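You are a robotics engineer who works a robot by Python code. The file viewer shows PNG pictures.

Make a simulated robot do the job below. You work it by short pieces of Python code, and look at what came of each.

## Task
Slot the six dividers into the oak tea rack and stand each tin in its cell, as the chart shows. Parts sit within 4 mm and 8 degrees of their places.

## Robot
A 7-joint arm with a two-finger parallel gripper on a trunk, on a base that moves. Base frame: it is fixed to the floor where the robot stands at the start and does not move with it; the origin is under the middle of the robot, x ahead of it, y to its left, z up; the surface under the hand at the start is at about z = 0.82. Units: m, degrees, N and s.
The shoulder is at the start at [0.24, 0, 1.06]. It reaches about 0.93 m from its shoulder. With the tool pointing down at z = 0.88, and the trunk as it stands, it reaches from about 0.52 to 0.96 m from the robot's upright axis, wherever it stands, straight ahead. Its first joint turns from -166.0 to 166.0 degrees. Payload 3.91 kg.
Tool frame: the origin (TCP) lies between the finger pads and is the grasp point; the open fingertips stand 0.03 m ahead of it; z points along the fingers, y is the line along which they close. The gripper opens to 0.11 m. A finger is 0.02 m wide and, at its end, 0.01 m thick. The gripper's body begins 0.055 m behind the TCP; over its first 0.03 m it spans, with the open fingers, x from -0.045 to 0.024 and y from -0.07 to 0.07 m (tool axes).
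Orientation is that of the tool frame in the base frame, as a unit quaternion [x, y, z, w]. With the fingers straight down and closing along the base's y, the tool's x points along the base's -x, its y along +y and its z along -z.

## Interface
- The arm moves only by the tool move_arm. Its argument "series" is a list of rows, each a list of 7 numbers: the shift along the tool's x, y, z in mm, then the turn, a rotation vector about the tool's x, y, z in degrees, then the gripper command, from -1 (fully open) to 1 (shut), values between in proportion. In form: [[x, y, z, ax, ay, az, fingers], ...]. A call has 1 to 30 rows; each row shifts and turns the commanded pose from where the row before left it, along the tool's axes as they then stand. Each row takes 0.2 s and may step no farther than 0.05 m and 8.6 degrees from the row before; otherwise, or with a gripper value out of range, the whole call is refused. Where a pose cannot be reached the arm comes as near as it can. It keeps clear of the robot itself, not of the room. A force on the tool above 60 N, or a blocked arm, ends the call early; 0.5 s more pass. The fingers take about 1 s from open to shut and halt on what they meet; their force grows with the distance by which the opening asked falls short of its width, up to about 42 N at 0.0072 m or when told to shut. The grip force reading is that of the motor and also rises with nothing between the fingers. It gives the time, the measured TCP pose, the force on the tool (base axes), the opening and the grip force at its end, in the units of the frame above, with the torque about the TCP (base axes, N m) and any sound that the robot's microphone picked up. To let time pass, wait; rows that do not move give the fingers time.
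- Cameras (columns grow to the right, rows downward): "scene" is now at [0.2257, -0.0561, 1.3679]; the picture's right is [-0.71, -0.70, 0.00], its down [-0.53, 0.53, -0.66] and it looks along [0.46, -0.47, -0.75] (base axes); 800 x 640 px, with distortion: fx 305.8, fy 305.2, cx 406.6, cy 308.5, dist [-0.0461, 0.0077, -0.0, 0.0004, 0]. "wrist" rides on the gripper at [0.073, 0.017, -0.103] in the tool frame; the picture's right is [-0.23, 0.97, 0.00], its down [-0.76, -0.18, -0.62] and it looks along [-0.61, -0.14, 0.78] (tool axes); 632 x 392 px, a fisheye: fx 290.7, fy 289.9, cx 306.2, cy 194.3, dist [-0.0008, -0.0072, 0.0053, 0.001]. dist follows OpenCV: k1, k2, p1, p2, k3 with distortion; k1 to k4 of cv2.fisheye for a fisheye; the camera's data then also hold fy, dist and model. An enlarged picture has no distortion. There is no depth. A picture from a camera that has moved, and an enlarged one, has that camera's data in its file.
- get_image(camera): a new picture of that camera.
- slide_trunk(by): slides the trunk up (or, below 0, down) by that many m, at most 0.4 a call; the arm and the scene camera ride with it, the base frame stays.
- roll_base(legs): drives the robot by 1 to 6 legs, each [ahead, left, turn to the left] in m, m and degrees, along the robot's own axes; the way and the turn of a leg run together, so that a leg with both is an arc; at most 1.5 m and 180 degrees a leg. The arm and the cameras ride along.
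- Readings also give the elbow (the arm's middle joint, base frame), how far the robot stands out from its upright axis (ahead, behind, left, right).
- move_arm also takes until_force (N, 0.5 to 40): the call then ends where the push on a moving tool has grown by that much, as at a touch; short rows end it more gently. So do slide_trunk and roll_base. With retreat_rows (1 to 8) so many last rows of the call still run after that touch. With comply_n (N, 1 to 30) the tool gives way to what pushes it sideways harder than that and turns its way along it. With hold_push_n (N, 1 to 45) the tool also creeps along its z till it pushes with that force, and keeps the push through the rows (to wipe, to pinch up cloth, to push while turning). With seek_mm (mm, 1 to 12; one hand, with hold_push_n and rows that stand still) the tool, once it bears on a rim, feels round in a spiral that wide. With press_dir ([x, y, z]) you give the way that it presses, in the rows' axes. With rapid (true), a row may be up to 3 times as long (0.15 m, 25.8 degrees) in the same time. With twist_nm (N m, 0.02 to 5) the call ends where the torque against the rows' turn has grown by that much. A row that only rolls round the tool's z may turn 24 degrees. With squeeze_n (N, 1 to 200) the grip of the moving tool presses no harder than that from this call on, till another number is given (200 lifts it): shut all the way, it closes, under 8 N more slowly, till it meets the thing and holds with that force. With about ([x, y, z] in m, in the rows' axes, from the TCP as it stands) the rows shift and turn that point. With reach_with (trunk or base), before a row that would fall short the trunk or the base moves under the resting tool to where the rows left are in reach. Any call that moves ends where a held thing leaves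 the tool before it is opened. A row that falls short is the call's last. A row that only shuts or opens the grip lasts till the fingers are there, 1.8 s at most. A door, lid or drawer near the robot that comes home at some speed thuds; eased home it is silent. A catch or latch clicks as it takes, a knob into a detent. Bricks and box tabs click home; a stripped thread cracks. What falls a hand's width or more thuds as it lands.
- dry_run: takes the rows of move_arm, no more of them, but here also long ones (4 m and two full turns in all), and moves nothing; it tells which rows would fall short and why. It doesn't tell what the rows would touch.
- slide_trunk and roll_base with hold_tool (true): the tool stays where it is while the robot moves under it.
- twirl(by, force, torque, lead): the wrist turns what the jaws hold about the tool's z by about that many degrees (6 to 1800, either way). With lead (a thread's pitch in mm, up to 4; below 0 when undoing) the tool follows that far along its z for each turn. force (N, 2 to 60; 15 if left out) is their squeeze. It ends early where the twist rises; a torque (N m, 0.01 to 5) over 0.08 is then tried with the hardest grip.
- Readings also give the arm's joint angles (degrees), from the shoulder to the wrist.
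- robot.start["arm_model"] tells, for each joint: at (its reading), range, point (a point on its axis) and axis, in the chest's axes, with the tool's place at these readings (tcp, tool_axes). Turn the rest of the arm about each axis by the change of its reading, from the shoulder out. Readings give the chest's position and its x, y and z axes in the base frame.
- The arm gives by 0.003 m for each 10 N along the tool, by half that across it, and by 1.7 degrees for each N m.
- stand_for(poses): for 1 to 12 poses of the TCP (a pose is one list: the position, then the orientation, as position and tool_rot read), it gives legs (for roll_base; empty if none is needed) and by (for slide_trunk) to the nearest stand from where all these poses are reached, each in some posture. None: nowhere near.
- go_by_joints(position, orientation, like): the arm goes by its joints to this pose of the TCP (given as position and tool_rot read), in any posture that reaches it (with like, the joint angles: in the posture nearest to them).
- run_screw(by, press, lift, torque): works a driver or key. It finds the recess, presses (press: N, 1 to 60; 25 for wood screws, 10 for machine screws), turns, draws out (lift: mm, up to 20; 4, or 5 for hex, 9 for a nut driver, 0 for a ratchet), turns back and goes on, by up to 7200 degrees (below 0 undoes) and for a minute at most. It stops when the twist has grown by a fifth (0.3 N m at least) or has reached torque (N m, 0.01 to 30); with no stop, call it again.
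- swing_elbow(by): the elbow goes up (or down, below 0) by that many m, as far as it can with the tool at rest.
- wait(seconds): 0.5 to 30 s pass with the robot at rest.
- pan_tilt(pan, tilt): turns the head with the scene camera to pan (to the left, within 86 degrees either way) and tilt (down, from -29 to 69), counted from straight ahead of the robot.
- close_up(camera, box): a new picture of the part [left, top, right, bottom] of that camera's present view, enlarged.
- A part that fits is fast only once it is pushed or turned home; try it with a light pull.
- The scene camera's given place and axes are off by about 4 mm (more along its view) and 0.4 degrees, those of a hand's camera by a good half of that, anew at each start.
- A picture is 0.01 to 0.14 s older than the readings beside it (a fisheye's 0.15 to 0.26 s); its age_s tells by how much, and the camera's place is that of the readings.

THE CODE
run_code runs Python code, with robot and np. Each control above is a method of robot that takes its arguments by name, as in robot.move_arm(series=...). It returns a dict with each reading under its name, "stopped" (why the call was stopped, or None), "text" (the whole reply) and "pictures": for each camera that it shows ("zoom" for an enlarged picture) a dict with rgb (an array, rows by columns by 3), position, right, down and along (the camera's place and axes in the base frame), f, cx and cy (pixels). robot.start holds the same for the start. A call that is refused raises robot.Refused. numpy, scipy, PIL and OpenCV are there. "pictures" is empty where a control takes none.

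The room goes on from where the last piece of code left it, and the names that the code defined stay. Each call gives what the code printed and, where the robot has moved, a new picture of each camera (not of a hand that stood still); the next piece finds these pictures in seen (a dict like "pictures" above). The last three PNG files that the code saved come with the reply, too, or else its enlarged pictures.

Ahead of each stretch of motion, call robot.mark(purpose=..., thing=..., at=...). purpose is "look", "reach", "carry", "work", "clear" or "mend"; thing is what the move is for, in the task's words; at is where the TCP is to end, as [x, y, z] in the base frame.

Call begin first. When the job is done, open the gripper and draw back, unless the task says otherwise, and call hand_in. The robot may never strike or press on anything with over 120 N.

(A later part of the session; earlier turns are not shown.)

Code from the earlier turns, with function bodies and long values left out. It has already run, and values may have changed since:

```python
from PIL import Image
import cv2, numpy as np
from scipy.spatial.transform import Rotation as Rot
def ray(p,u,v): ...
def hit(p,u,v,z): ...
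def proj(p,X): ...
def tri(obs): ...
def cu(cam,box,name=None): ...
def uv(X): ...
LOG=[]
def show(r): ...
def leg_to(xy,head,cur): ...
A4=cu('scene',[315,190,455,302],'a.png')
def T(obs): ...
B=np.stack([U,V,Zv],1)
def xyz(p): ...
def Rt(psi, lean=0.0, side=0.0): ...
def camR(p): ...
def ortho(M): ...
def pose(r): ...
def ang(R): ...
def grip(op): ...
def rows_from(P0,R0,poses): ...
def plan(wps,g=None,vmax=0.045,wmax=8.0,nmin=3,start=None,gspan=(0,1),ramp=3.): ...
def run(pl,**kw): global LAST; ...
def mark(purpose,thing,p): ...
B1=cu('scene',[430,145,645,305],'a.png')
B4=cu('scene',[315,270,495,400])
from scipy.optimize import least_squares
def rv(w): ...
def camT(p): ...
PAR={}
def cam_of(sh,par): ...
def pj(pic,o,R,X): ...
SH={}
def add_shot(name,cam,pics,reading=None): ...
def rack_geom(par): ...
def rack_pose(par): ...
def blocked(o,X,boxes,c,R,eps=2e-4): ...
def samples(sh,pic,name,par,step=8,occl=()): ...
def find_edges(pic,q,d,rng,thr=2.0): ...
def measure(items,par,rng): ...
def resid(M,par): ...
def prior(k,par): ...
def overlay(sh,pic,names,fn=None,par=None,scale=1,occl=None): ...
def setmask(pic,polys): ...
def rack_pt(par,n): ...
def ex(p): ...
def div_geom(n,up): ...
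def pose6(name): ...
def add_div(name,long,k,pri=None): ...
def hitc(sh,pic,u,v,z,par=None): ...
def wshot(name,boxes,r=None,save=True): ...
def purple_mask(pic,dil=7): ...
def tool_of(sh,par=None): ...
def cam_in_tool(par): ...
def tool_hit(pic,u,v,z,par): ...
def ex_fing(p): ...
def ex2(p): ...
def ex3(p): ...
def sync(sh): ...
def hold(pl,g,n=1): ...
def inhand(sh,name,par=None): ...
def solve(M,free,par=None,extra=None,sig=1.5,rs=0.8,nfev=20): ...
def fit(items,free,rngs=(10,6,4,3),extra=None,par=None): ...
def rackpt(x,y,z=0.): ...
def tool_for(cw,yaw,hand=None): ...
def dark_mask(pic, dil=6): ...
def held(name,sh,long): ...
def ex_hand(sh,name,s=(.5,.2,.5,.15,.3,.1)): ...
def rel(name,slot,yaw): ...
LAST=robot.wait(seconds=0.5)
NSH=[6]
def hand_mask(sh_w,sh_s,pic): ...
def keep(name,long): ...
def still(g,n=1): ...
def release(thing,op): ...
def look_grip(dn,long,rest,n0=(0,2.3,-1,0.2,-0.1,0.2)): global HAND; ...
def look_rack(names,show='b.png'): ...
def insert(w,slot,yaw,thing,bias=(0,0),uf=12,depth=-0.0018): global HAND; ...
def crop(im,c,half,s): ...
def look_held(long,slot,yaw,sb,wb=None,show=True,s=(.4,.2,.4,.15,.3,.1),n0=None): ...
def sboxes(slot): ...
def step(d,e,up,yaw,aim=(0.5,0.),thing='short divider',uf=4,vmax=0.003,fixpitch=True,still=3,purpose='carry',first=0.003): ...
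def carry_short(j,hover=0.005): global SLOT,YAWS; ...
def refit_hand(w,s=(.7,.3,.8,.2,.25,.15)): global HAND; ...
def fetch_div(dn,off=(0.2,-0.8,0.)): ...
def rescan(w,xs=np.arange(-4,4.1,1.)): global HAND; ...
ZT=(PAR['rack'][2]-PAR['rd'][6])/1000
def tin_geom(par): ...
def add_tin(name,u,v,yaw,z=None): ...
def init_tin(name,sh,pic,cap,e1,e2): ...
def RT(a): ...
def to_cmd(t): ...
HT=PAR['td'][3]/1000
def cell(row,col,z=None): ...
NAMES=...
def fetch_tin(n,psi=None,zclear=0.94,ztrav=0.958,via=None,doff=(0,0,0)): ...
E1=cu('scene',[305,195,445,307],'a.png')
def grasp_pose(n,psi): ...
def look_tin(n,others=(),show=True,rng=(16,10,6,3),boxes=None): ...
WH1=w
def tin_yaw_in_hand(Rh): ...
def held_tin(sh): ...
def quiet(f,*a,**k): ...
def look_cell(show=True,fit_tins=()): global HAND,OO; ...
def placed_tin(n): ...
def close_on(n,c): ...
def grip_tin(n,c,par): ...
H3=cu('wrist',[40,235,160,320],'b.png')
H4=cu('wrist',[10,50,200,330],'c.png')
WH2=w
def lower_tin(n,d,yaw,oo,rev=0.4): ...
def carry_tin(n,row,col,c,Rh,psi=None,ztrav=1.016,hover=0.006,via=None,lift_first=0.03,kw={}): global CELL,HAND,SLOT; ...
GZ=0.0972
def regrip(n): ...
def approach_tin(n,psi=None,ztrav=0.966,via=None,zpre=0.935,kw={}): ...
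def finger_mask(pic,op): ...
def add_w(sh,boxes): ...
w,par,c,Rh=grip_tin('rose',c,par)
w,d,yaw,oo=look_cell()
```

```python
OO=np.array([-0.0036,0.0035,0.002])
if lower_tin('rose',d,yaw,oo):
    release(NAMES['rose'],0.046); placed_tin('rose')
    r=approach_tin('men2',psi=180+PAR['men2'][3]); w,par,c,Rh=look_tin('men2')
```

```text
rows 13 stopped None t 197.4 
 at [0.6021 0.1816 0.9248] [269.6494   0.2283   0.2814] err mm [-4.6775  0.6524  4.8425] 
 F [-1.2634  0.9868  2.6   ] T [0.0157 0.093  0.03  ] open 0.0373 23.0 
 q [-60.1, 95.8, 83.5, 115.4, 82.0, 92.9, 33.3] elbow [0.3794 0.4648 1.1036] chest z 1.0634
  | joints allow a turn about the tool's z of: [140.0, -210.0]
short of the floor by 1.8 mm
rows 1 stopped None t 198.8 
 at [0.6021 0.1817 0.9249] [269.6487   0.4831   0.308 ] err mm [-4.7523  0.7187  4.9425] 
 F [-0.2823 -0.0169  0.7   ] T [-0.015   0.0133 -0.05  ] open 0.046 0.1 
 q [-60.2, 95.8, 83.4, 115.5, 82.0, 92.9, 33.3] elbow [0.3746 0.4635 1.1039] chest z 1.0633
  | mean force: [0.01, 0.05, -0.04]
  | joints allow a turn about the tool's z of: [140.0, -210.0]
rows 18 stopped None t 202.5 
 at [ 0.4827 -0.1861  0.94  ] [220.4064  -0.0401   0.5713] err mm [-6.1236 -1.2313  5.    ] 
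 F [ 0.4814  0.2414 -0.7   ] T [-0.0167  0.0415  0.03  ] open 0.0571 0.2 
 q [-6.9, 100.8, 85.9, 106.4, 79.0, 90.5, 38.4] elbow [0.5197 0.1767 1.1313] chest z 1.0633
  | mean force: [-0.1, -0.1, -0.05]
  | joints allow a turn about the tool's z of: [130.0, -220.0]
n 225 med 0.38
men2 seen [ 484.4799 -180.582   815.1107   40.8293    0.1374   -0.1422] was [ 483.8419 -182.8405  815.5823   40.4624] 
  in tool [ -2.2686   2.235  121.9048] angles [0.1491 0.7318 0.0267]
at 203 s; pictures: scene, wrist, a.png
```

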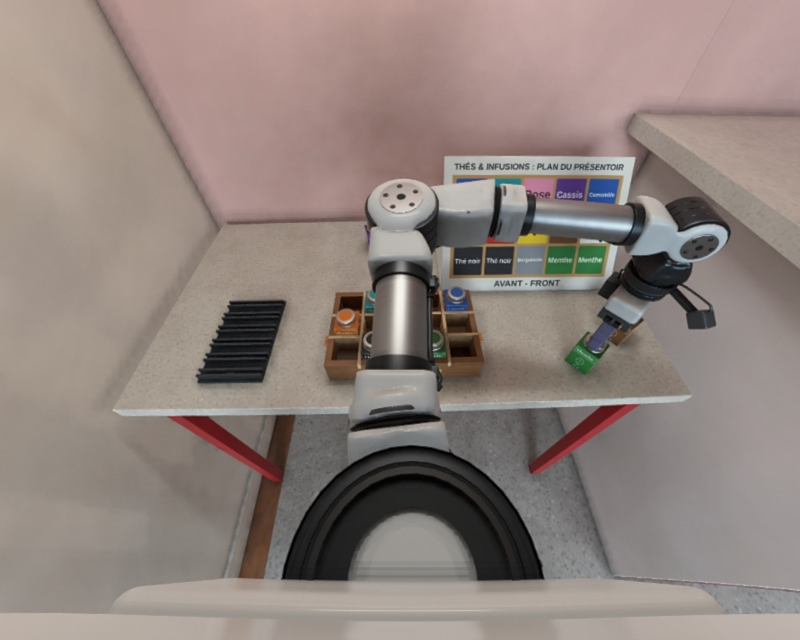

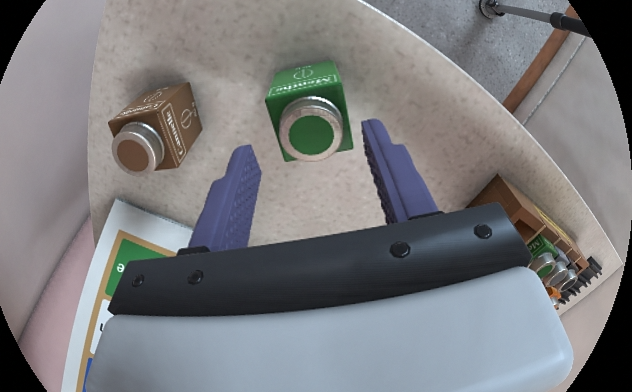

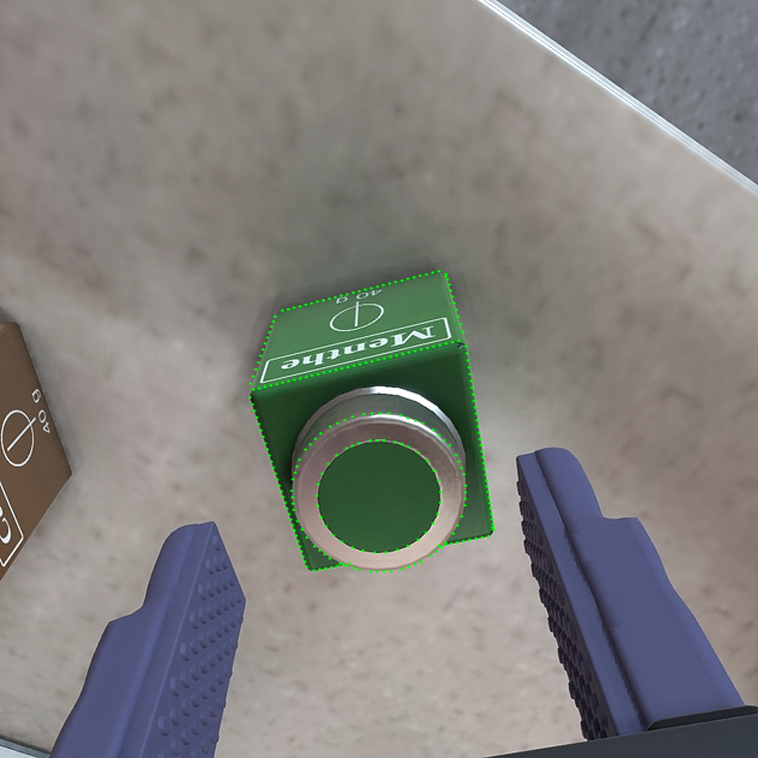

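```python
w,par,c,Rh=grip_tin('men2',c,par); print(c*1000,tin_yaw_in_hand(Rh))
r=carry_tin('men2',2,4,c,Rh,psi=270,ztrav=1.006)
w,d,yaw,oo=look_cell()
```

```text
rows 7 stopped None t 205.0 
 at [ 0.4832 -0.1826  0.9142] [220.2841  -0.0489   0.6861] err mm [-5.3811 -0.4173  3.9099] 
 F [ 0.2979  0.9387 -0.5   ] T [-0.0008  0.0141 -0.05  ] open 0.0367 24.4 
 q [-7.3, 97.9, 87.6, 107.7, 82.3, 89.6, 38.0] elbow [0.5189 0.1794 1.1145] chest z 1.0646
  | mean force: [0.11, 0.01, 0.25]
  | joints allow a turn about the tool's z of: [130.0, -220.0]
[-0.6257  0.6182 97.6279] 0.2169708910523087
rows 18 stopped None t 208.7 
 at [0.4921 0.0693 0.9749] [269.9043   0.2289   0.281 ] err mm [-3.8926  0.1447  3.4532] 
 F [ 0.1906  0.3656 -0.4   ] T [0.0058 0.0216 0.01  ] open 0.0367 24.4 
 q [-51.1, 101.8, 75.0, 130.9, 71.6, 93.0, 7.1] elbow [0.4136 0.423  1.1478] chest z 1.0646
  | mean force: [0.08, 0.23, -1.14]
  | joints allow a turn about the tool's z of: [170.0, -180.0]
inliers (np.int64(639), 952) slip [ 0.126  -0.0078 -0.3014  0.0902 -0.2221  0.0682] 
 offset from cell [ 0.2531 -0.6204  6.3075] yaw -0.22 tilt [0.532  0.0005] 
 true-cmd [-3.7216  3.208   2.0085] [-0.0585  0.2192  0.0174]
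at 209 s; pictures: scene, wrist, a.png
```

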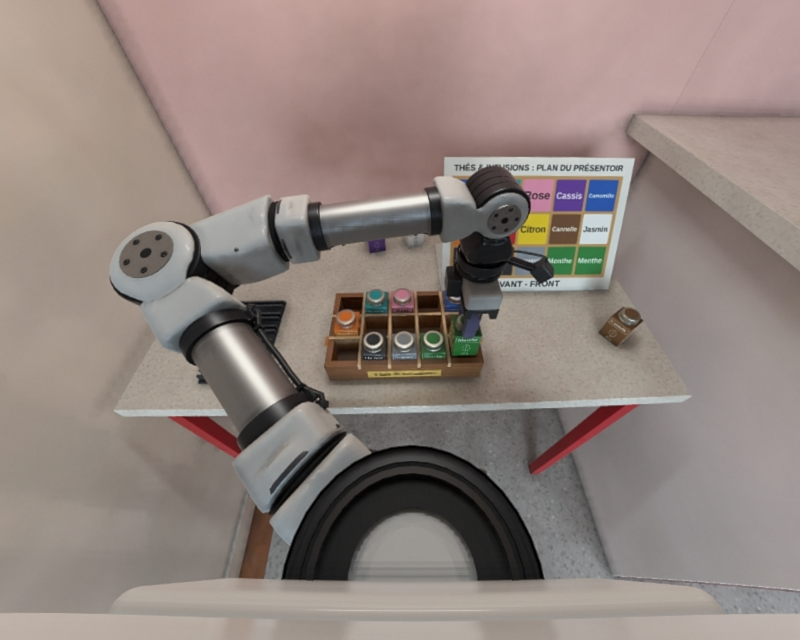

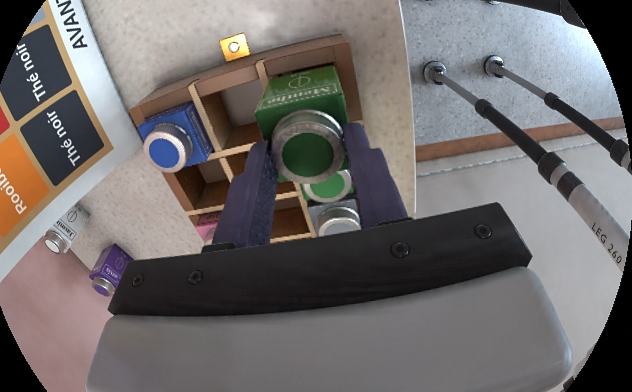

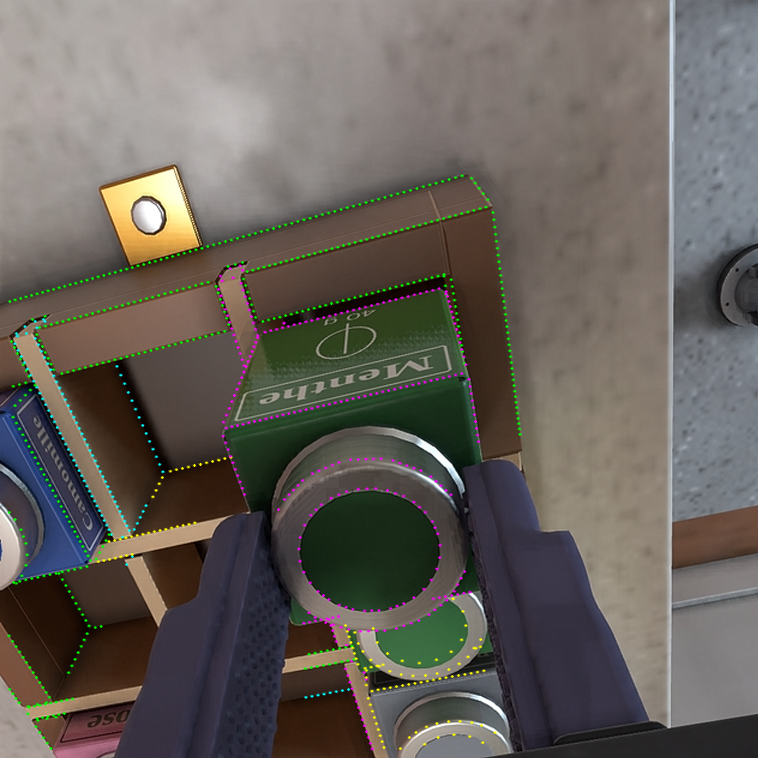

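```python
OO=np.array([-0.0038,0.0032,0.002]); OA=np.array([0.0,0.15,0.])
if lower_tin('men2',d,yaw,oo):
    release(NAMES['men2'],0.046); placed_tin('men2')
    r=approach_tin('can',psi=180+PAR['can'][3]); w,par,c,Rh=look_tin('can')
```

```text
rows 13 stopped None t 211.5 
 at [0.4903 0.071  0.9248] [269.7963   0.243    0.6436] err mm [-5.5059  1.1815  4.1606] 
 F [ 0.5068 -0.1821  2.3   ] T [-0.0107 -0.0573  0.02  ] open 0.0367 24.8 
 q [-51.1, 98.9, 82.1, 133.5, 78.7, 89.2, 6.1] elbow [0.4187 0.4281 1.1258] chest z 1.0647
  | joints allow a turn about the tool's z of: [160.0, -180.0]
short of the floor by 0.7 mm
rows 1 stopped None t 212.7 
 at [0.4903 0.071  0.9248] [269.7963   0.243    0.6436] err mm [-5.4396  1.2563  4.1606] 
 F [ 0.4235  0.0254 -0.1   ] T [-0.0124 -0.0291 -0.03  ] open 0.046 0.1 
 q [-51.1, 98.9, 82.0, 133.5, 78.7, 89.3, 6.1] elbow [0.4187 0.4281 1.1258] chest z 1.0646
  | mean force: [-0.25, -0.05, 0.06]
  | joints allow a turn about the tool's z of: [160.0, -180.0]
rows 17 stopped None t 216.2 
 at [ 0.5495 -0.2862  0.9426] [212.9143   0.2632   0.614 ] err mm [-4.4635  0.9092  7.6   ] 
 F [ 0.5985 -0.5308  0.8   ] T [ 0.0216 -0.0058  0.    ] open 0.0572 0.1 
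 q [9.9, 99.0, 88.7, 77.0, 81.6, 92.7, 58.5] elbow [0.5034 0.0755 1.1206] chest z 1.0646
  | mean force: [0.2, -0.12, 0.14]
  | joints allow a turn about the tool's z of: [110.0, -230.0]
n 223 med 0.41
can seen [ 547.2504 -283.7067  811.7041   33.0067    0.1544   -0.275 ] was [ 548.5828 -285.2205  815.5937   33.0854] 
  in tool [ -0.7235   2.655  125.2909] angles [-0.2566  0.6073 -0.4202]
at 216 s; pictures: scene, wrist, a.png
```

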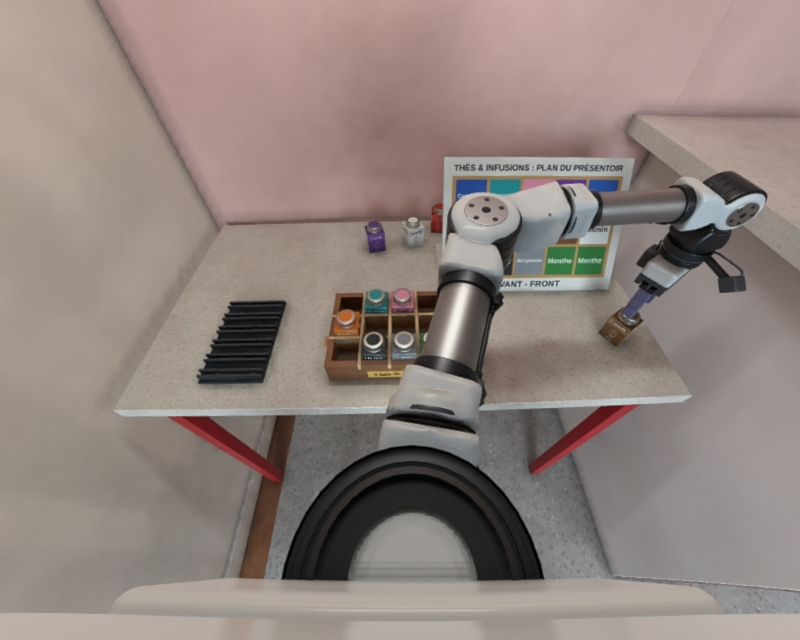

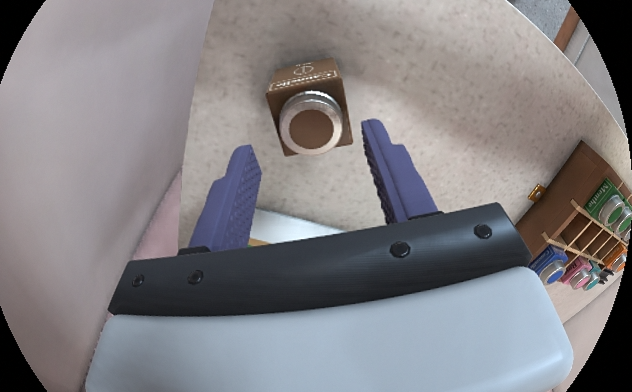

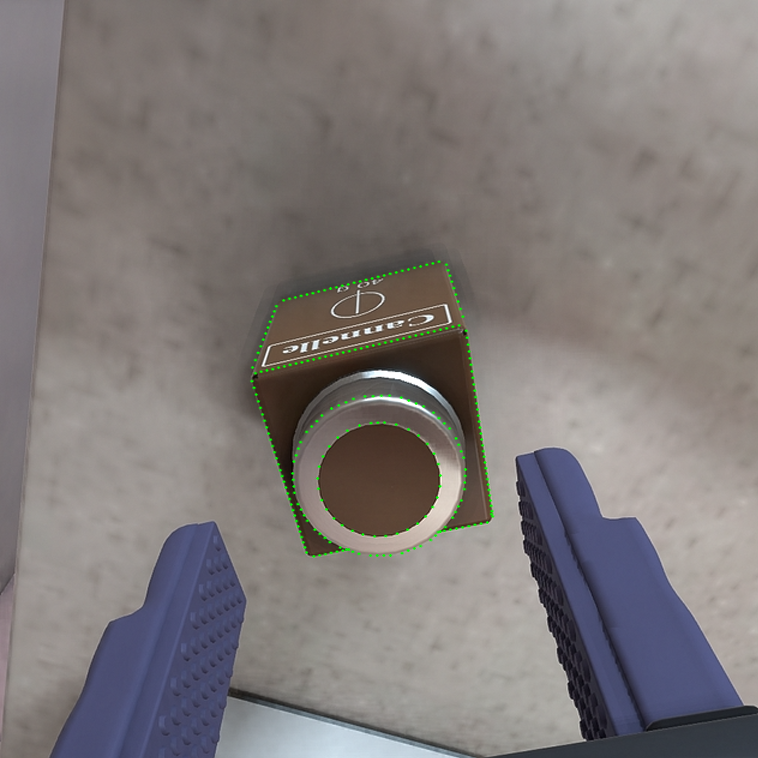

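```python
w,par,c,Rh=grip_tin('can',c,par); print(c*1000,tin_yaw_in_hand(Rh))
r=carry_tin('can',1,3,c,Rh,psi=270)
w,d,yaw,oo=look_cell()
```

```text
rows 7 stopped None t 218.8 
 at [ 0.5484 -0.2843  0.9129] [212.9143   0.2632   0.614 ] err mm [-4.1184  0.6034  5.991 ] 
 F [ 1.1209  0.2089 -0.6   ] T [0.049 0.01  0.04 ] open 0.0372 23.3 
 q [9.3, 97.0, 90.3, 78.7, 83.2, 90.5, 57.8] elbow [0.5085 0.0758 1.109 ] chest z 1.0646
  | mean force: [0.15, -0.03, 0.03]
  | joints allow a turn about the tool's z of: [110.0, -230.0]
[-1.1881  0.4009 97.1969] -0.38425581685052884
rows 23 stopped None t 223.5 
 at [0.5479 0.1266 0.9729] [270.522    0.0165   0.3621] err mm [-3.6028  1.4776  1.8808] 
 F [ 0.2569  0.4404 -0.8   ] T [ 0.0075 -0.0066 -0.03  ] open 0.0372 22.9 
 q [-57.0, 99.2, 76.1, 123.4, 74.9, 96.2, 20.0] elbow [0.389  0.4515 1.13  ] chest z 1.0645
  | mean force: [0.01, -0.33, -0.79]
  | joints allow a turn about the tool's z of: [150.0, -200.0]
inliers (np.int64(1342), 1697) slip [ 0.3384  0.9986 -0.3113 -0.7575  0.0949  0.0018] 
 offset from cell [-0.2672  2.1119  6.1592] yaw -0.06 tilt [ 1.4067 -0.3388] 
 true-cmd [-3.0495  5.3096  1.8437] [-0.0641 -0.0575 -0.0199]
at 224 s; pictures: scene, wrist, a.png
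```

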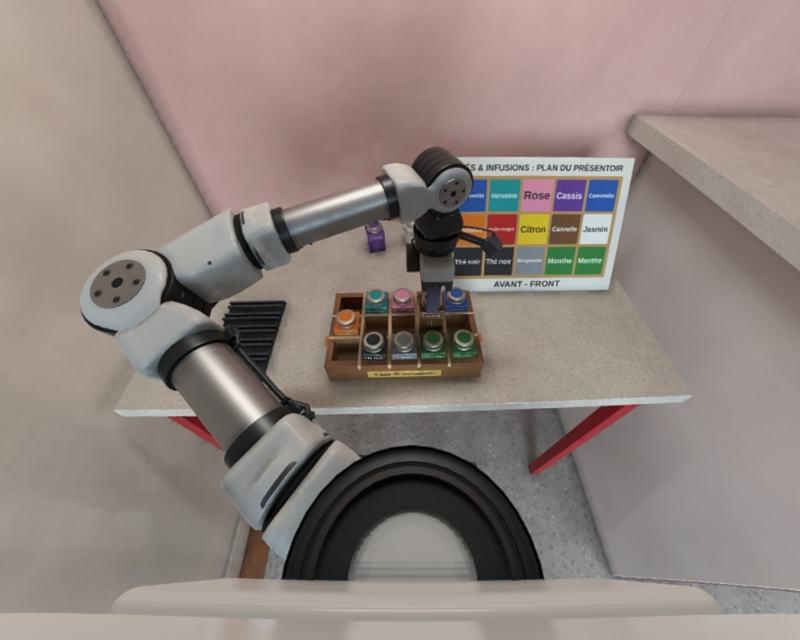

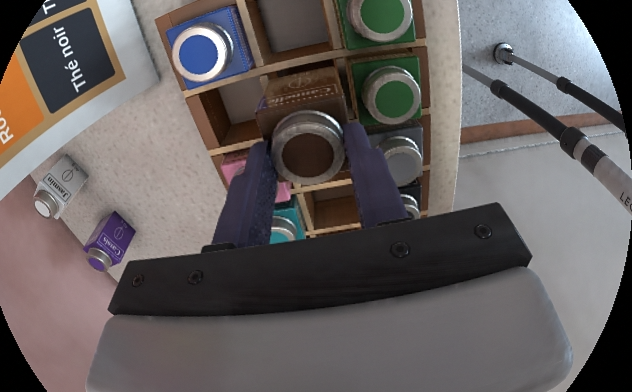

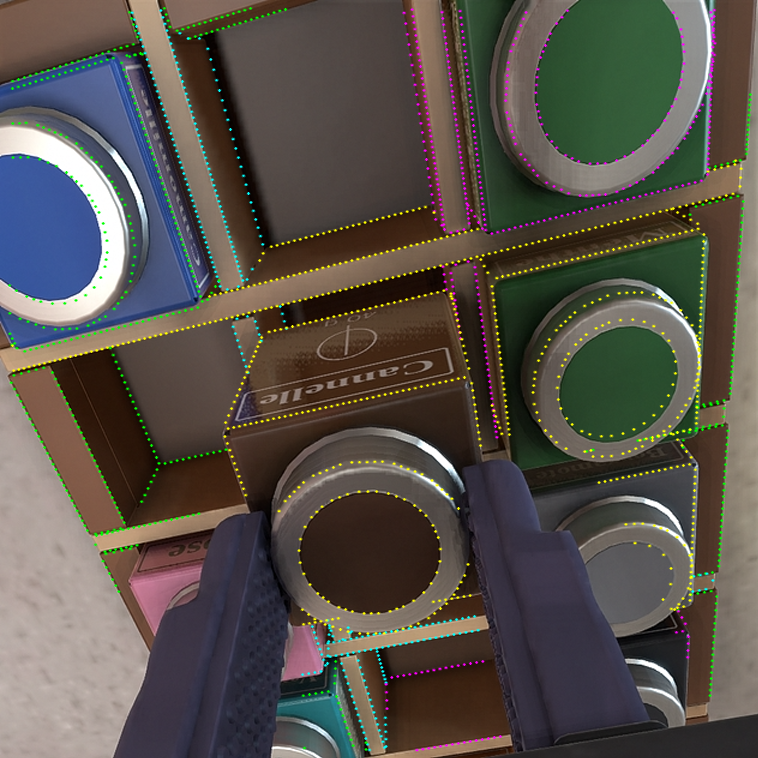

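```python
d[0]+=0.55; d[1]+=0.15
ok=lower_tin('can',d,yaw,oo,rev=0.3)
# far tins from the pictures taken over Menthe and Rooibos
print('cit',hitc(WH2,H3,258,362,ZT+HT),'noir2',hitc(WH2,H3,130,399,ZT+HT))
a=hitc(WH2,H3,501,178,ZT);b=hitc(WH2,H3,588,177,ZT); print('cam2 bottom edge',a,b,np.linalg.norm(a-b))
a=hitc(WH2,H3,383,189,ZT);b=hitc(WH2,H3,447,232,ZT); print('cit bottom edge',a,b,np.linalg.norm(a-b))
print('prop foot',hitc(WH2,H3,513,100,ZT+0.002),hitc(WH2,H3,477,125,ZT+0.002),hitc(WH2,H4,246,329,ZT+0.002),hitc(WH2,H4,166,225,ZT+0.002))
print('table back',hitc(WH2,H4,450,335,ZT),hitc(WH2,H4,590,312,ZT),hitc('s1',A4,10,183,ZT),hitc('s1',A4,650,172,ZT))
F1=cu('scene',[380,140,460,240],'a.png');F2=cu('scene',[590,100,800,300],'b.png');F3=cu('scene',[130,100,400,260],'c.png')
```

```text
rows 13 stopped None t 226.3 
 at [0.5461 0.1244 0.9245] [270.522    0.0165   0.3621] err mm [-5.1134  0.9472  4.14  ] 
 F [0.4729 0.3825 1.3   ] T [-0.0257 -0.044   0.    ] open 0.0372 23.5 
 q [-56.8, 96.0, 82.4, 125.5, 80.9, 92.4, 19.1] elbow [0.3946 0.4531 1.1069] chest z 1.0646
  | joints allow a turn about the tool's z of: [150.0, -200.0]
short of the floor by 2.3 mm
cit [ 0.9243 -0.1207  0.8914] noir2 [ 0.9382 -0.2127  0.8914]
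cam2 bottom edge [ 0.9137 -0.0385  0.8156] [0.9239 0.0036 0.8156] 0.04337162315574715
cit bottom edge [ 0.9061 -0.102   0.8156] [ 0.9447 -0.0981  0.8156] 0.03877987203214477
prop foot [0.8676 0.0073 0.8176] [ 0.8771 -0.0197  0.8176] [0.8778 0.0881 0.8176] [0.688  0.0882 0.8176]
table back [1.0056 0.4999 0.8156] [1.0034 0.7347 0.8156] [0.9929 0.4492 0.8156] [0.9944 0.0975 0.8156]
at 226 s; pictures: scene, wrist, a.png, b.png, c.png
```

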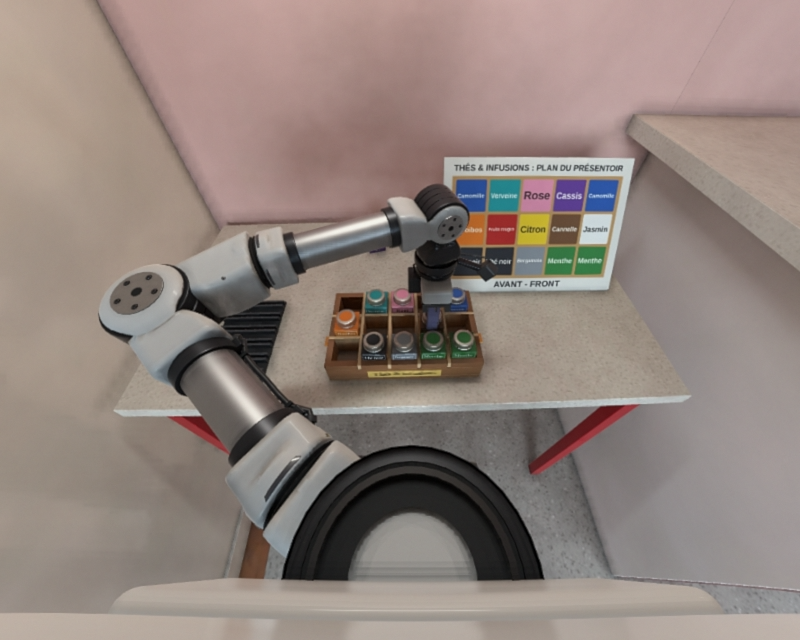

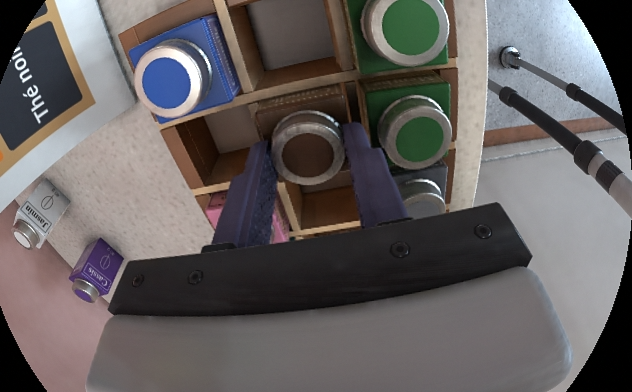

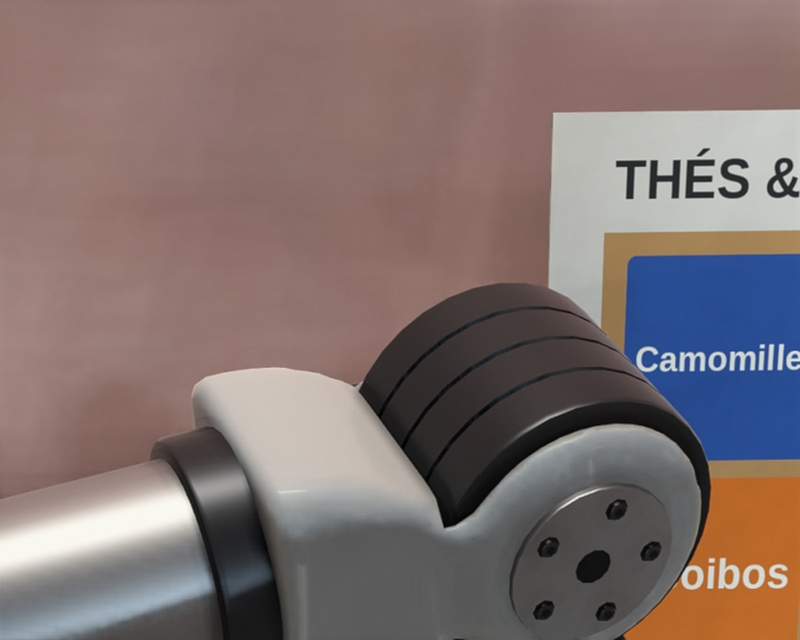

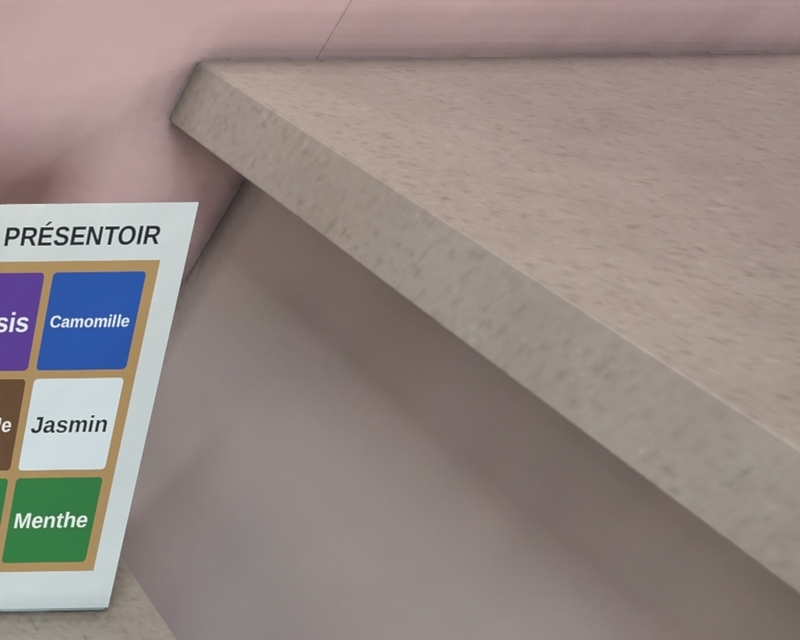

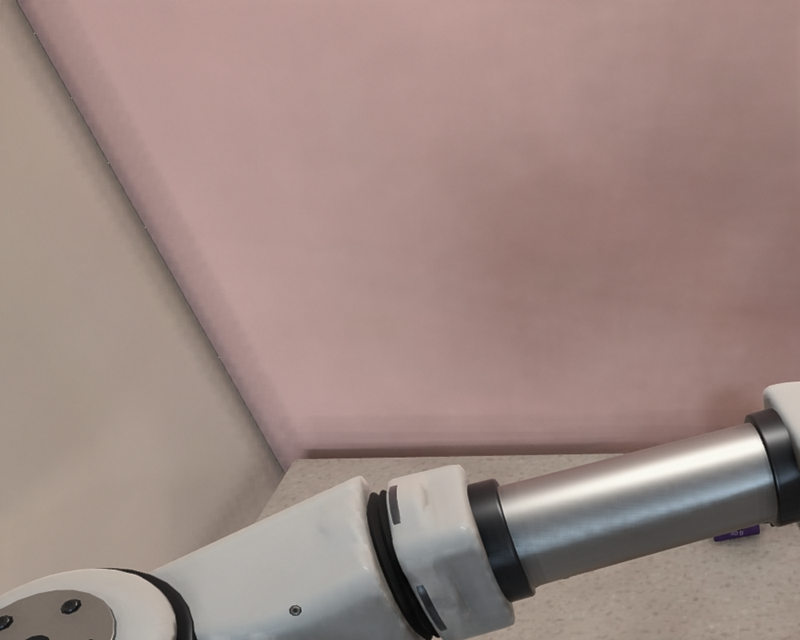

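```python
NSH[0]+=1; SF='s%d'%NSH[0]; add_shot(SF,'scene',[F1,F2,F3])
def rayc(sh,pic,u,v):
    o,R=cam_of(sh,PAR); d=R@np.array([(u-pic['cx'])/pic['f'],(v-pic['cy'])/pic['f'],1]); return o,d/np.linalg.norm(d)
for q in((17,3),(150,237),(282,468)):
    o,d=rayc(SF,F3,*q); print('corner az from scene',o[:2],np.degrees(np.arctan2(d[1],d[0])))
print('table BL',hitc(SF,F3,291,460,ZT))
wn=[k for k in SH if k[0]=='w']; print(wn)
im=SH['w3']['pics'][2]['rgb']; Image.fromarray(cv2.resize(im[400:632,0:232],None,fx=3,fy=3,interpolation=cv2.INTER_CUBIC)).save('a.png')
im=H4['rgb']; Image.fromarray(cv2.resize(im[240:400,472:632],None,fx=4,fy=4,interpolation=cv2.INTER_CUBIC)).save('b.png')
Image.fromarray(SH[WH1]['pics'][1]['rgb']).save('c.png')
```

```text
corner az from scene [0.171  0.1808] 35.41697129465989
corner az from scene [0.171  0.1808] 35.41945627604908
corner az from scene [0.171  0.1808] 35.38724694876794
table BL [0.9905 0.7482 0.8156]
['w0', 'w2', 'w3', 'w4', 'w5', 'w6', 'w7', 'w8', 'w9', 'w11', 'w12', 'w13', 'w14', 'w16', 'w17', 'w18', 'w19', 'w20', 'w21', 'w23', 'w24', 'w25', 'w26', 'w28', 'w29', 'w30', 'w31', 'w32', 'w34', 'w35', 'w36', 'w37', 'w39', 'w40', 'w41', 'w42', 'w43', 'w44', 'w45', 'w46', 'w47', 'w48', 'w49', 'w50', 'w51', 'w52', 'w53', 'w54', 'w55', 'w56', 'w57', 'w58', 'w59', 'w60', 'w61', 'w62', 'w63', 'w64', 'w65', 'w66', 'w67', 'w68', 'w69', 'w70', 'w71', 'w72']
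at 226 s; pictures: a.png, b.png, c.png
```

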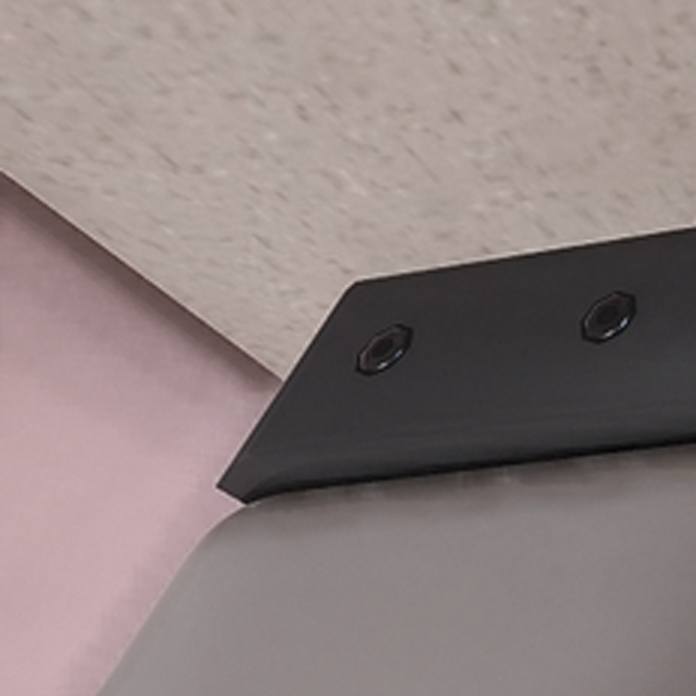

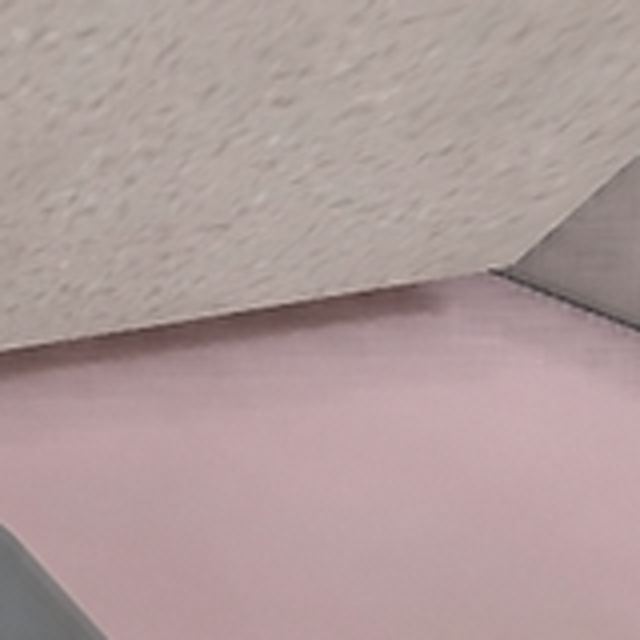

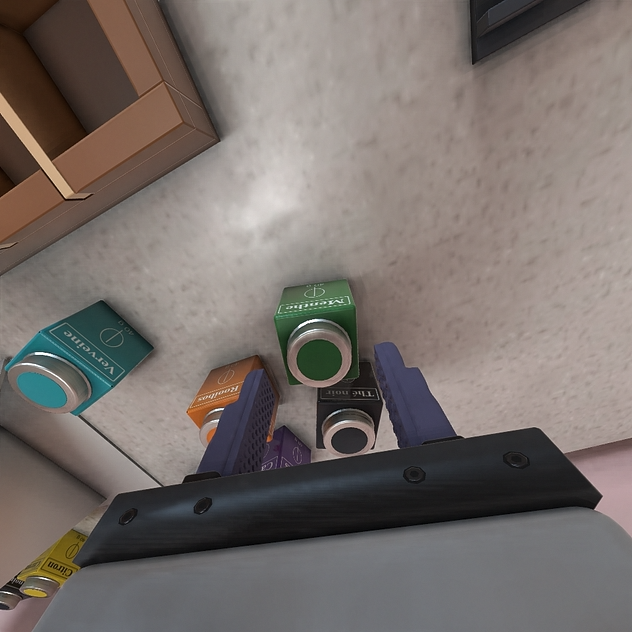

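```python
os_,ds=rayc(SF,F3,150,237)
for q in((500,272),(632,327)):
    o,d=rayc(WH2,H4,472+(q[0]+.5)/4-.5,240+(q[1]+.5)/4-.5); t=np.linalg.solve(np.stack([ds[:2],-d[:2]],1),o[:2]-os_[:2]); print('corner',o+d*t[1],np.degrees(np.arctan2(d[1],d[0])))
print('table corner in H4',hitc(WH2,H4,472+508/4,240+268/4,ZT))
# arm kinematics in the table frame
AM=robot.start['arm_model']; AQ=np.array(AM['at']);AP=np.array(AM['point']);AA=np.array(AM['axis']);AA/=np.linalg.norm(AA,axis=1)[:,None]
ATCP=np.array(AM['tcp']);ART=ortho(np.array(AM['tool_axes']).T)
def fk(q,chest):
    c,Rc=chest; R=Rc.copy(); t=c.copy(); P=[];A=[];Fr=[]
    for i in range(7):
        P.append(R@AP[i]+t);A.append(R@AA[i]); Ri=Rot.from_rotvec(AA[i]*np.radians(q[i]-AQ[i])).as_matrix()
        t=t+R@(AP[i]-Ri@AP[i]); R=R@Ri; Fr.append((t.copy(),R.copy()))
    return np.array(P),np.array(A),R@ATCP+t,R@ART,Fr
def chest_of(r): return uv(r['chest position']),B.T@ortho(np.array(r['chest axes']).T)
P,A,t,R,_=fk(LAST['joint angles'],chest_of(LAST)); print(P,t,uv(LAST['position']),uv(LAST['elbow']),ang(B@R))
def box_pts(lo,hi): return np.array([[x,y,z] for x in(lo[0],hi[0]) for y in(lo[1],hi[1]) for z in(lo[2],hi[2])])
def cyl_pts(a,b,r,n=24):
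    d=b-a; d=d/np.linalg.norm(d); e=np.cross(d,[.3,.5,.81]); e/=np.linalg.norm(e); f=np.cross(d,e); th=np.arange(n)*2*np.pi/n
    c=r*(np.cos(th)[:,None]*e+np.sin(th)[:,None]*f); return np.vstack([a+c,b+c])
HB_=dict(rail=((-.028,-.07,-.078),(.024,.07,-.055)),body=((-.028,-.07,-.115),(.028,.07,-.075)),side=((-.048,-.03,-.12),(-.028,.03,-.075)),cam=((.06,-.002,-.135),(.104,.036,-.09)))
def shapes(q,chest,tool=None):
    P,A,t,R,Fr=fk(q,chest)
    if tool is not None: t,R=tool
    S={k:box_pts(*v)@R.T+t for k,v in HB_.items()}
    S['flange']=cyl_pts(t-R[:,2]*.113,t-R[:,2]*.17,.04)
    S['wrist']=cyl_pts(P[5]-A[5]*.038,P[5]+A[5]*.038,.038)
    S['block']=cyl_pts(P[5]-A[4]*.03,P[5]-A[4]*.105,.042)
    S['fore']=cyl_pts(P[5]-A[4]*.105,P[5]-A[4]*.27,.034)
    return S
def draw(sh,pic,S,fn):
    im=pic['rgb'].copy(); o,Rc=cam_of(sh,PAR)
    for k,X in S.items():
        q,_=pj(pic,o,Rc,X); cv2.polylines(im,[cv2.convexHull(q.astype(np.int32))],True,(0,255,0),1,cv2.LINE_AA)
    Image.fromarray(im).save(fn)
draw('s2',B1,shapes(LOG[0]['joint angles'],chest_of(LOG[0])),'a.png')
G1=cu('scene',[300,175,510,343]); draw(SF,G1,shapes(LAST['joint angles'],chest_of(LAST)),'b.png')
r_=[l for l in LOG if l['opening']==0.0][0]; draw('s38',E1,shapes(r_['joint angles'],chest_of(r_)),'c.png')
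```

```text
corner [1.025  0.7881 0.7911] 58.256611303859636
corner [1.0275 0.7899 0.8316] 58.14132745284015
table corner in H4 [0.9931 0.7407 0.8156]
[[0.1611 0.1755 1.1646]
 [0.1611 0.1755 1.0646]
 [0.2217 0.2641 1.0759]
 [0.3919 0.4507 1.1069]
 [0.463  0.3542 1.118 ]
 [0.5446 0.1236 1.1294]
 [0.545  0.1234 1.0594]] [0.5457 0.1229 0.9244] [0.5461 0.1244 0.9245] [0.3946 0.4531 1.1069] [270.3943   0.1876   0.2847]
at 226 s; pictures: a.png, b.png, c.png
```

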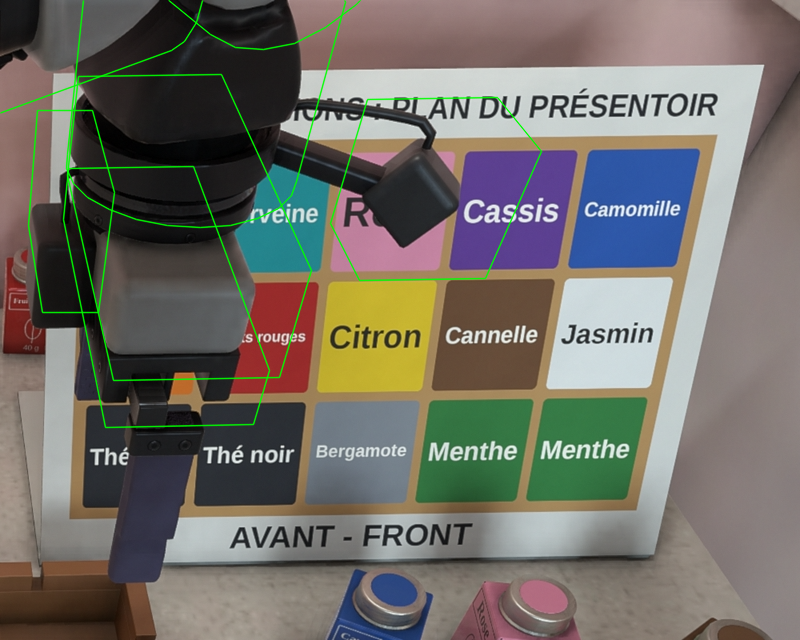

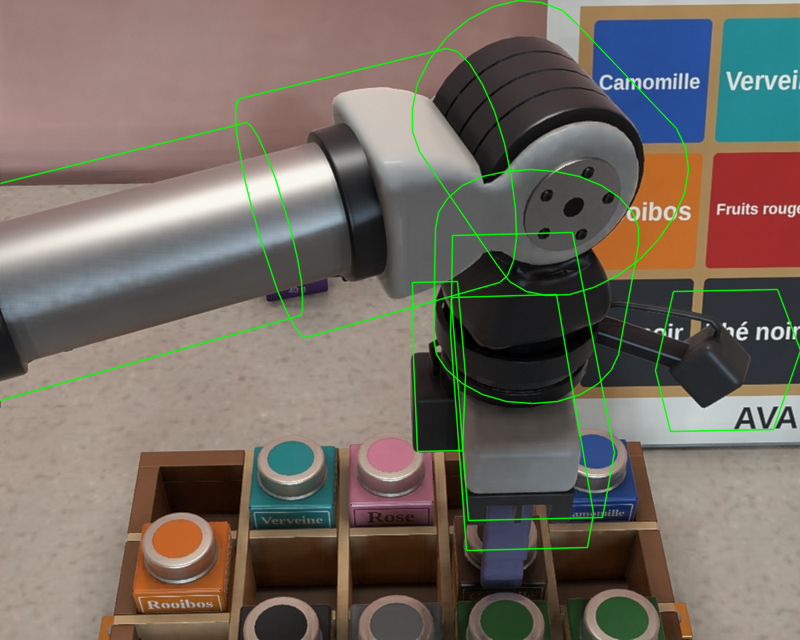

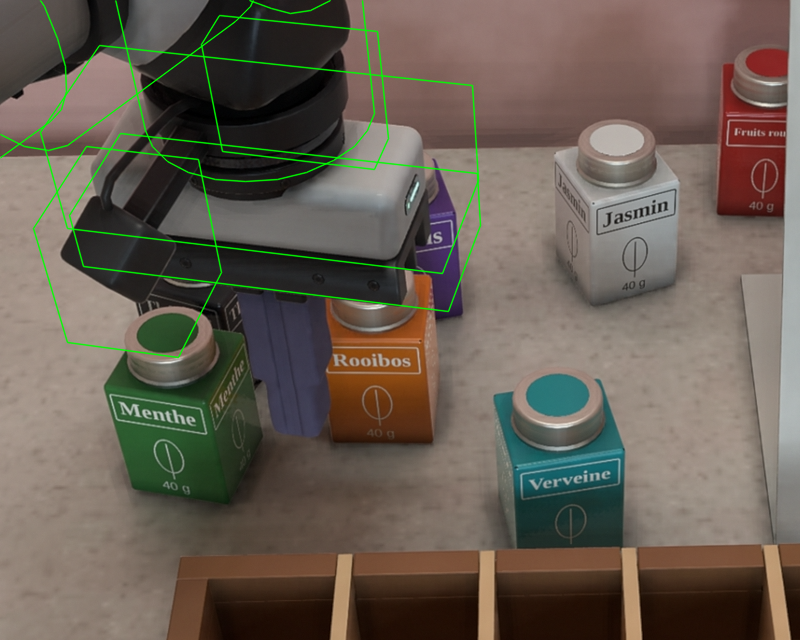

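```python
from scipy.spatial import ConvexHull
RNG=np.array(AM['range'])
def chest_at(ub,vb,z,head=-1.2): 
    R=rv([0,0,head]); return np.array([ub,vb,z])+R@np.array([0.14,0,0]),R
def swivel(P):
    s,e,w_=P[1],P[3],P[5]; n=(w_-s)/np.linalg.norm(w_-s); left=np.cross([0,0,1],n); left/=np.linalg.norm(left); up=np.cross(n,left)
    return np.degrees(np.arctan2((e-s)@up,(e-s)@left))
def ik(p,a,chest,sw,q0=None):
    Rd=RT(a); q0=np.array(q0 if q0 is not None else [-25,100,90-sw,55,85-sw,85,60.])
    def f(q):
        P,A,t,R,_=fk(q,chest); return np.r_[(t-p)*1000,Rot.from_matrix(Rd.T@R).as_rotvec(degrees=True)*3,(swivel(P)-sw)*0.3]
    s=least_squares(f,np.clip(q0,RNG[:,0]+.1,RNG[:,1]-.1),bounds=(RNG[:,0],RNG[:,1])); return s.x,np.abs(s.fun).max()
# chart board: bottom edge and top edge (front face), 8 mm thick, plus the prop behind it
CH=np.array([[0.688,0.088,0.8156],[0.691,-0.338,0.8156],[0.836,0.088,1.083],[0.839,-0.338,1.083]])
def grid(C,n=60,m=90):
    s,t=np.meshgrid(np.linspace(0,1,n),np.linspace(0,1,m)); s=s.ravel()[:,None];t=t.ravel()[:,None]
    return (C[0]*(1-t)+C[1]*t)*(1-s)+(C[2]*(1-t)+C[3]*t)*s
CHP=np.vstack([grid(CH),grid(CH+[0.008,0,-0.003]),grid(np.array([[0.875,0.088,0.8156],[0.878,-0.338,0.8156],[0.80,0.088,1.0],[0.803,-0.338,1.0]]),40,60)])
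def clear(S):
    out={}
    for k,X in S.items():
        eq=ConvexHull(X).equations; m=np.all((CHP>X.min(0)-.08)&(CHP<X.max(0)+.08),1)
        out[k]=float((CHP[m]@eq[:,:3].T+eq[:,3]).max(1).min()) if m.any() else 0.08
    wall=min(float((1.026+(0.79-X[:,1])*0.0063-X[:,0]).min()) for X in S.values())
    k=min(out,key=out.get); return round(out[k]*1000),k,round(wall*1000)
FAR=dict(cas=(0.868,0.257),jas=(0.887,0.152),red=(0.953,0.074),cam2=(0.941,-0.023),cit=(0.924,-0.119),noir2=(0.938,-0.21))
for vb in(-0.07,-0.02,0.05,0.178):
    ch=chest_at(0.035,vb,1.165)
    for n,(u_,v_) in FAR.items():
        s=''
        for sw in(10,45,70,90):
            q,e=ik(np.array([u_,v_,ZT+GZ]),[270,0,0],ch,sw); s+=' | %d: %s%s'%(sw,clear(shapes(q,ch)),'' if e<0.5 else ' X')
        print(vb,n,s,np.round(q))
```

```text
-0.07 cas  | 10: (65, 'cam', 91) | 45: (65, 'cam', 91) | 70: (65, 'cam', 91) X | 90: (65, 'cam', 91) X [-44. 108. 147.  51.  35.  65. 105.]
-0.07 jas  | 10: (17, 'cam', 73) | 45: (17, 'cam', 73) | 70: (17, 'cam', 73) X | 90: (16, 'cam', 73) X [-38. 112. 147.  62.  36.  60.  93.]
-0.07 red  | 10: (8, 'block', 7) | 45: (28, 'block', 7) | 70: (33, 'block', 7) X | 90: (33, 'block', 7) X [-25. 104. 147.  43.  35.  68.  90.]
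-0.07 cam2  | 10: (9, 'block', 20) | 45: (32, 'block', 20) | 70: (36, 'body', 20) X | 90: (36, 'body', 20) X [-20. 110. 147.  56.  35.  62.  79.]
-0.07 cit  | 10: (8, 'block', 38) | 45: (25, 'body', 38) | 70: (25, 'body', 38) X | 90: (25, 'body', 38) X [-14. 113. 147.  63.  36.  59.  68.]
-0.07 noir2  | 10: (10, 'block', 24) | 45: (31, 'block', 24) | 70: (34, 'body', 24) X | 90: (34, 'body', 24) X [ -4. 108. 147.  52.  35.  64.  64.]
-0.02 cas  | 10: (65, 'cam', 91) | 45: (65, 'cam', 91) | 70: (65, 'cam', 91) X | 90: (65, 'cam', 91) X [-43. 112. 147.  60.  36.  60.  98.]
-0.02 jas  | 10: (17, 'cam', 73) | 45: (17, 'cam', 73) | 70: (17, 'cam', 73) X | 90: (16, 'cam', 73) X [-35. 115. 147.  67.  36.  57.  87.]
-0.02 red  | 10: (11, 'block', 7) | 45: (32, 'block', 7) | 70: (37, 'block', 7) X | 90: (37, 'block', 7) X [-22. 106. 147.  48.  35.  66.  85.]
-0.02 cam2  | 10: (9, 'block', 20) | 45: (33, 'block', 20) | 70: (36, 'body', 20) X | 90: (36, 'body', 20) X [-16. 110. 147.  57.  35.  62.  74.]
-0.02 cit  | 10: (9, 'block', 38) | 45: (25, 'body', 38) | 70: (25, 'body', 38) X | 90: (25, 'body', 38) X [ -9. 112. 147.  61.  36.  60.  65.]
-0.02 noir2  | 10: (10, 'block', 24) | 45: (29, 'block', 24) | 70: (33, 'block', 24) X | 90: (33, 'block', 24) X [  2. 106. 147.  46.  35.  67.  61.]
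0.05 cas  | 10: (65, 'cam', 91) | 45: (65, 'cam', 91) | 70: (65, 'cam', 91) X | 90: (65, 'cam', 91) X [-39. 116. 147.  70.  36.  56.  90.]
0.05 jas  | 10: (17, 'cam', 73) | 45: (17, 'cam', 73) | 70: (17, 'cam', 73) X | 90: (16, 'cam', 73) X [-30. 117. 147.  72.  36.  55.  79.]
0.05 red  | 10: (18, 'block', 7) | 45: (35, 'block', 7) | 70: (40, 'block', 7) X | 90: (40, 'block', 7) X [-17. 108. 147.  51.  35.  65.  78.]
0.05 cam2  | 10: (10, 'block', 20) | 45: (33, 'block', 20) | 70: (36, 'body', 20) X | 90: (36, 'body', 20) X [-10. 109. 147.  55.  35.  63.  69.]
0.05 cit  | 10: (9, 'block', 38) | 45: (25, 'body', 38) | 70: (25, 'body', 38) X | 90: (25, 'body', 38) X [ -2. 109. 147.  55.  35.  63.  60.]
0.05 noir2  | 10: (7, 'block', 24) | 45: (21, 'block', 24) | 70: (24, 'block', 24) X | 90: (24, 'block', 24) X [ 11. 100. 147.  32.  34.  73.  60.]
0.178 cas  | 10: (65, 'cam', 91) | 45: (65, 'cam', 91) | 70: (65, 'cam', 91) X | 90: (65, 'cam', 91) X [-30. 120. 147.  79.  37.  52.  75.]
0.178 jas  | 10: (17, 'cam', 73) | 45: (17, 'cam', 73) | 70: (17, 'cam', 73) X | 90: (16, 'cam', 73) X [-19. 118. 147.  75.  37.  54.  67.]
0.178 red  | 10: (27, 'block', 7) | 45: (38, 'block', 7) | 70: (41, 'block', 7) X | 90: (41, 'block', 7) X [ -6. 106. 147.  48.  35.  66.  68.]
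0.178 cam2  | 10: (11, 'block', 20) | 45: (29, 'block', 20) | 70: (32, 'block', 20) X | 90: (33, 'block', 20) X [  4. 104. 147.  43.  35.  68.  62.]
0.178 cit  | 10: (5, 'block', 38) | 45: (17, 'block', 38) | 70: (20, 'block', 38) X | 90: (20, 'block', 38) X [ 15.  99. 147.  31.  34.  73.  57.]
0.178 noir2  | 10: (-7, 'block', 46) X | 45: (-7, 'block', 46) X | 70: (-7, 'block', 46) X | 90: (-7, 'block', 46) X [ 24.  83.  55.  11. 126.  82.  55.]
at 226 s; pictures: none, as the robot has not moved
```

```python
for q in((171,121),(200,62),(245,181)):
    o,d=rayc(SF,F2,*q); print('cabinet at wall',o+d*(1.033-o[0])/d[0])
o,d=rayc(SF,F2,171,121); zc=(o+d*(1.033-o[0])/d[0])[2]; print('counter edge',hitc(SF,F2,795,588,zc))
print('table front',hitc('s2',B4,100,638,ZT),hitc('s2',B4,790,623,ZT))
print(LAST['trunk travel left (down, up)'],uv(np.r_[LAST['robot x, y, heading'][:2],0]),LAST['stands out'])
poses=[(u_,v_,0.913) for u_,v_ in FAR.values()]+[tuple(cell(*rc,z=0.923)) for rc in((0,3),(1,4),(1,1),(1,2),(0,0),(2,0))]
print(robot.stand_for(poses=[list(xyz(p))+list(Rot.from_matrix(Rt(270)).as_quat()) for p in poses])['text'])
ch=chest_at(0.035,-0.05,1.162)
for p in poses[6:]:
    q,e=ik(np.array(p),[270,0,0],ch,15,q0=[-80,105,100,135,80,80,40]); print(np.round(p,3),np.round(q),round(e,2))
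```

```text
cabinet at wall [ 1.033  -0.422   1.0649]
cabinet at wall [ 1.033  -0.421   1.1096]
cabinet at wall [ 1.033  -0.5189  1.0141]
counter edge [ 0.4602 -0.4283  1.0649]
table front [0.3969 0.307  0.8156] [0.3972 0.0182 0.8156]
[-0.58, 0.103] [-0.0776  0.1826  0.    ] [0.682, 0.34, 0.343, 0.34]
legs: [[0.225, -0.15, 0.0]]
by: -0.2
[0.603 0.127 0.923] [-93. 101. 101. 128.  88.  74.  54.] 0.0
[0.548 0.071 0.923] [-95. 102. 101. 142.  91.  74.  43.] 0.0
[0.547 0.238 0.923] [-109.  101.  102.  124.   87.   74.   75.] 0.0
[0.547 0.182 0.923] [-106.  101.  101.  131.   89.   74.   65.] 0.0
[0.602 0.294 0.923] [-101.  100.  102.  108.   84.   75.   83.] 0.0
[0.491 0.294 0.923] [-119.  101.  102.  122.   87.   75.   87.] 0.0
at 226 s; pictures: scene, wrist
```

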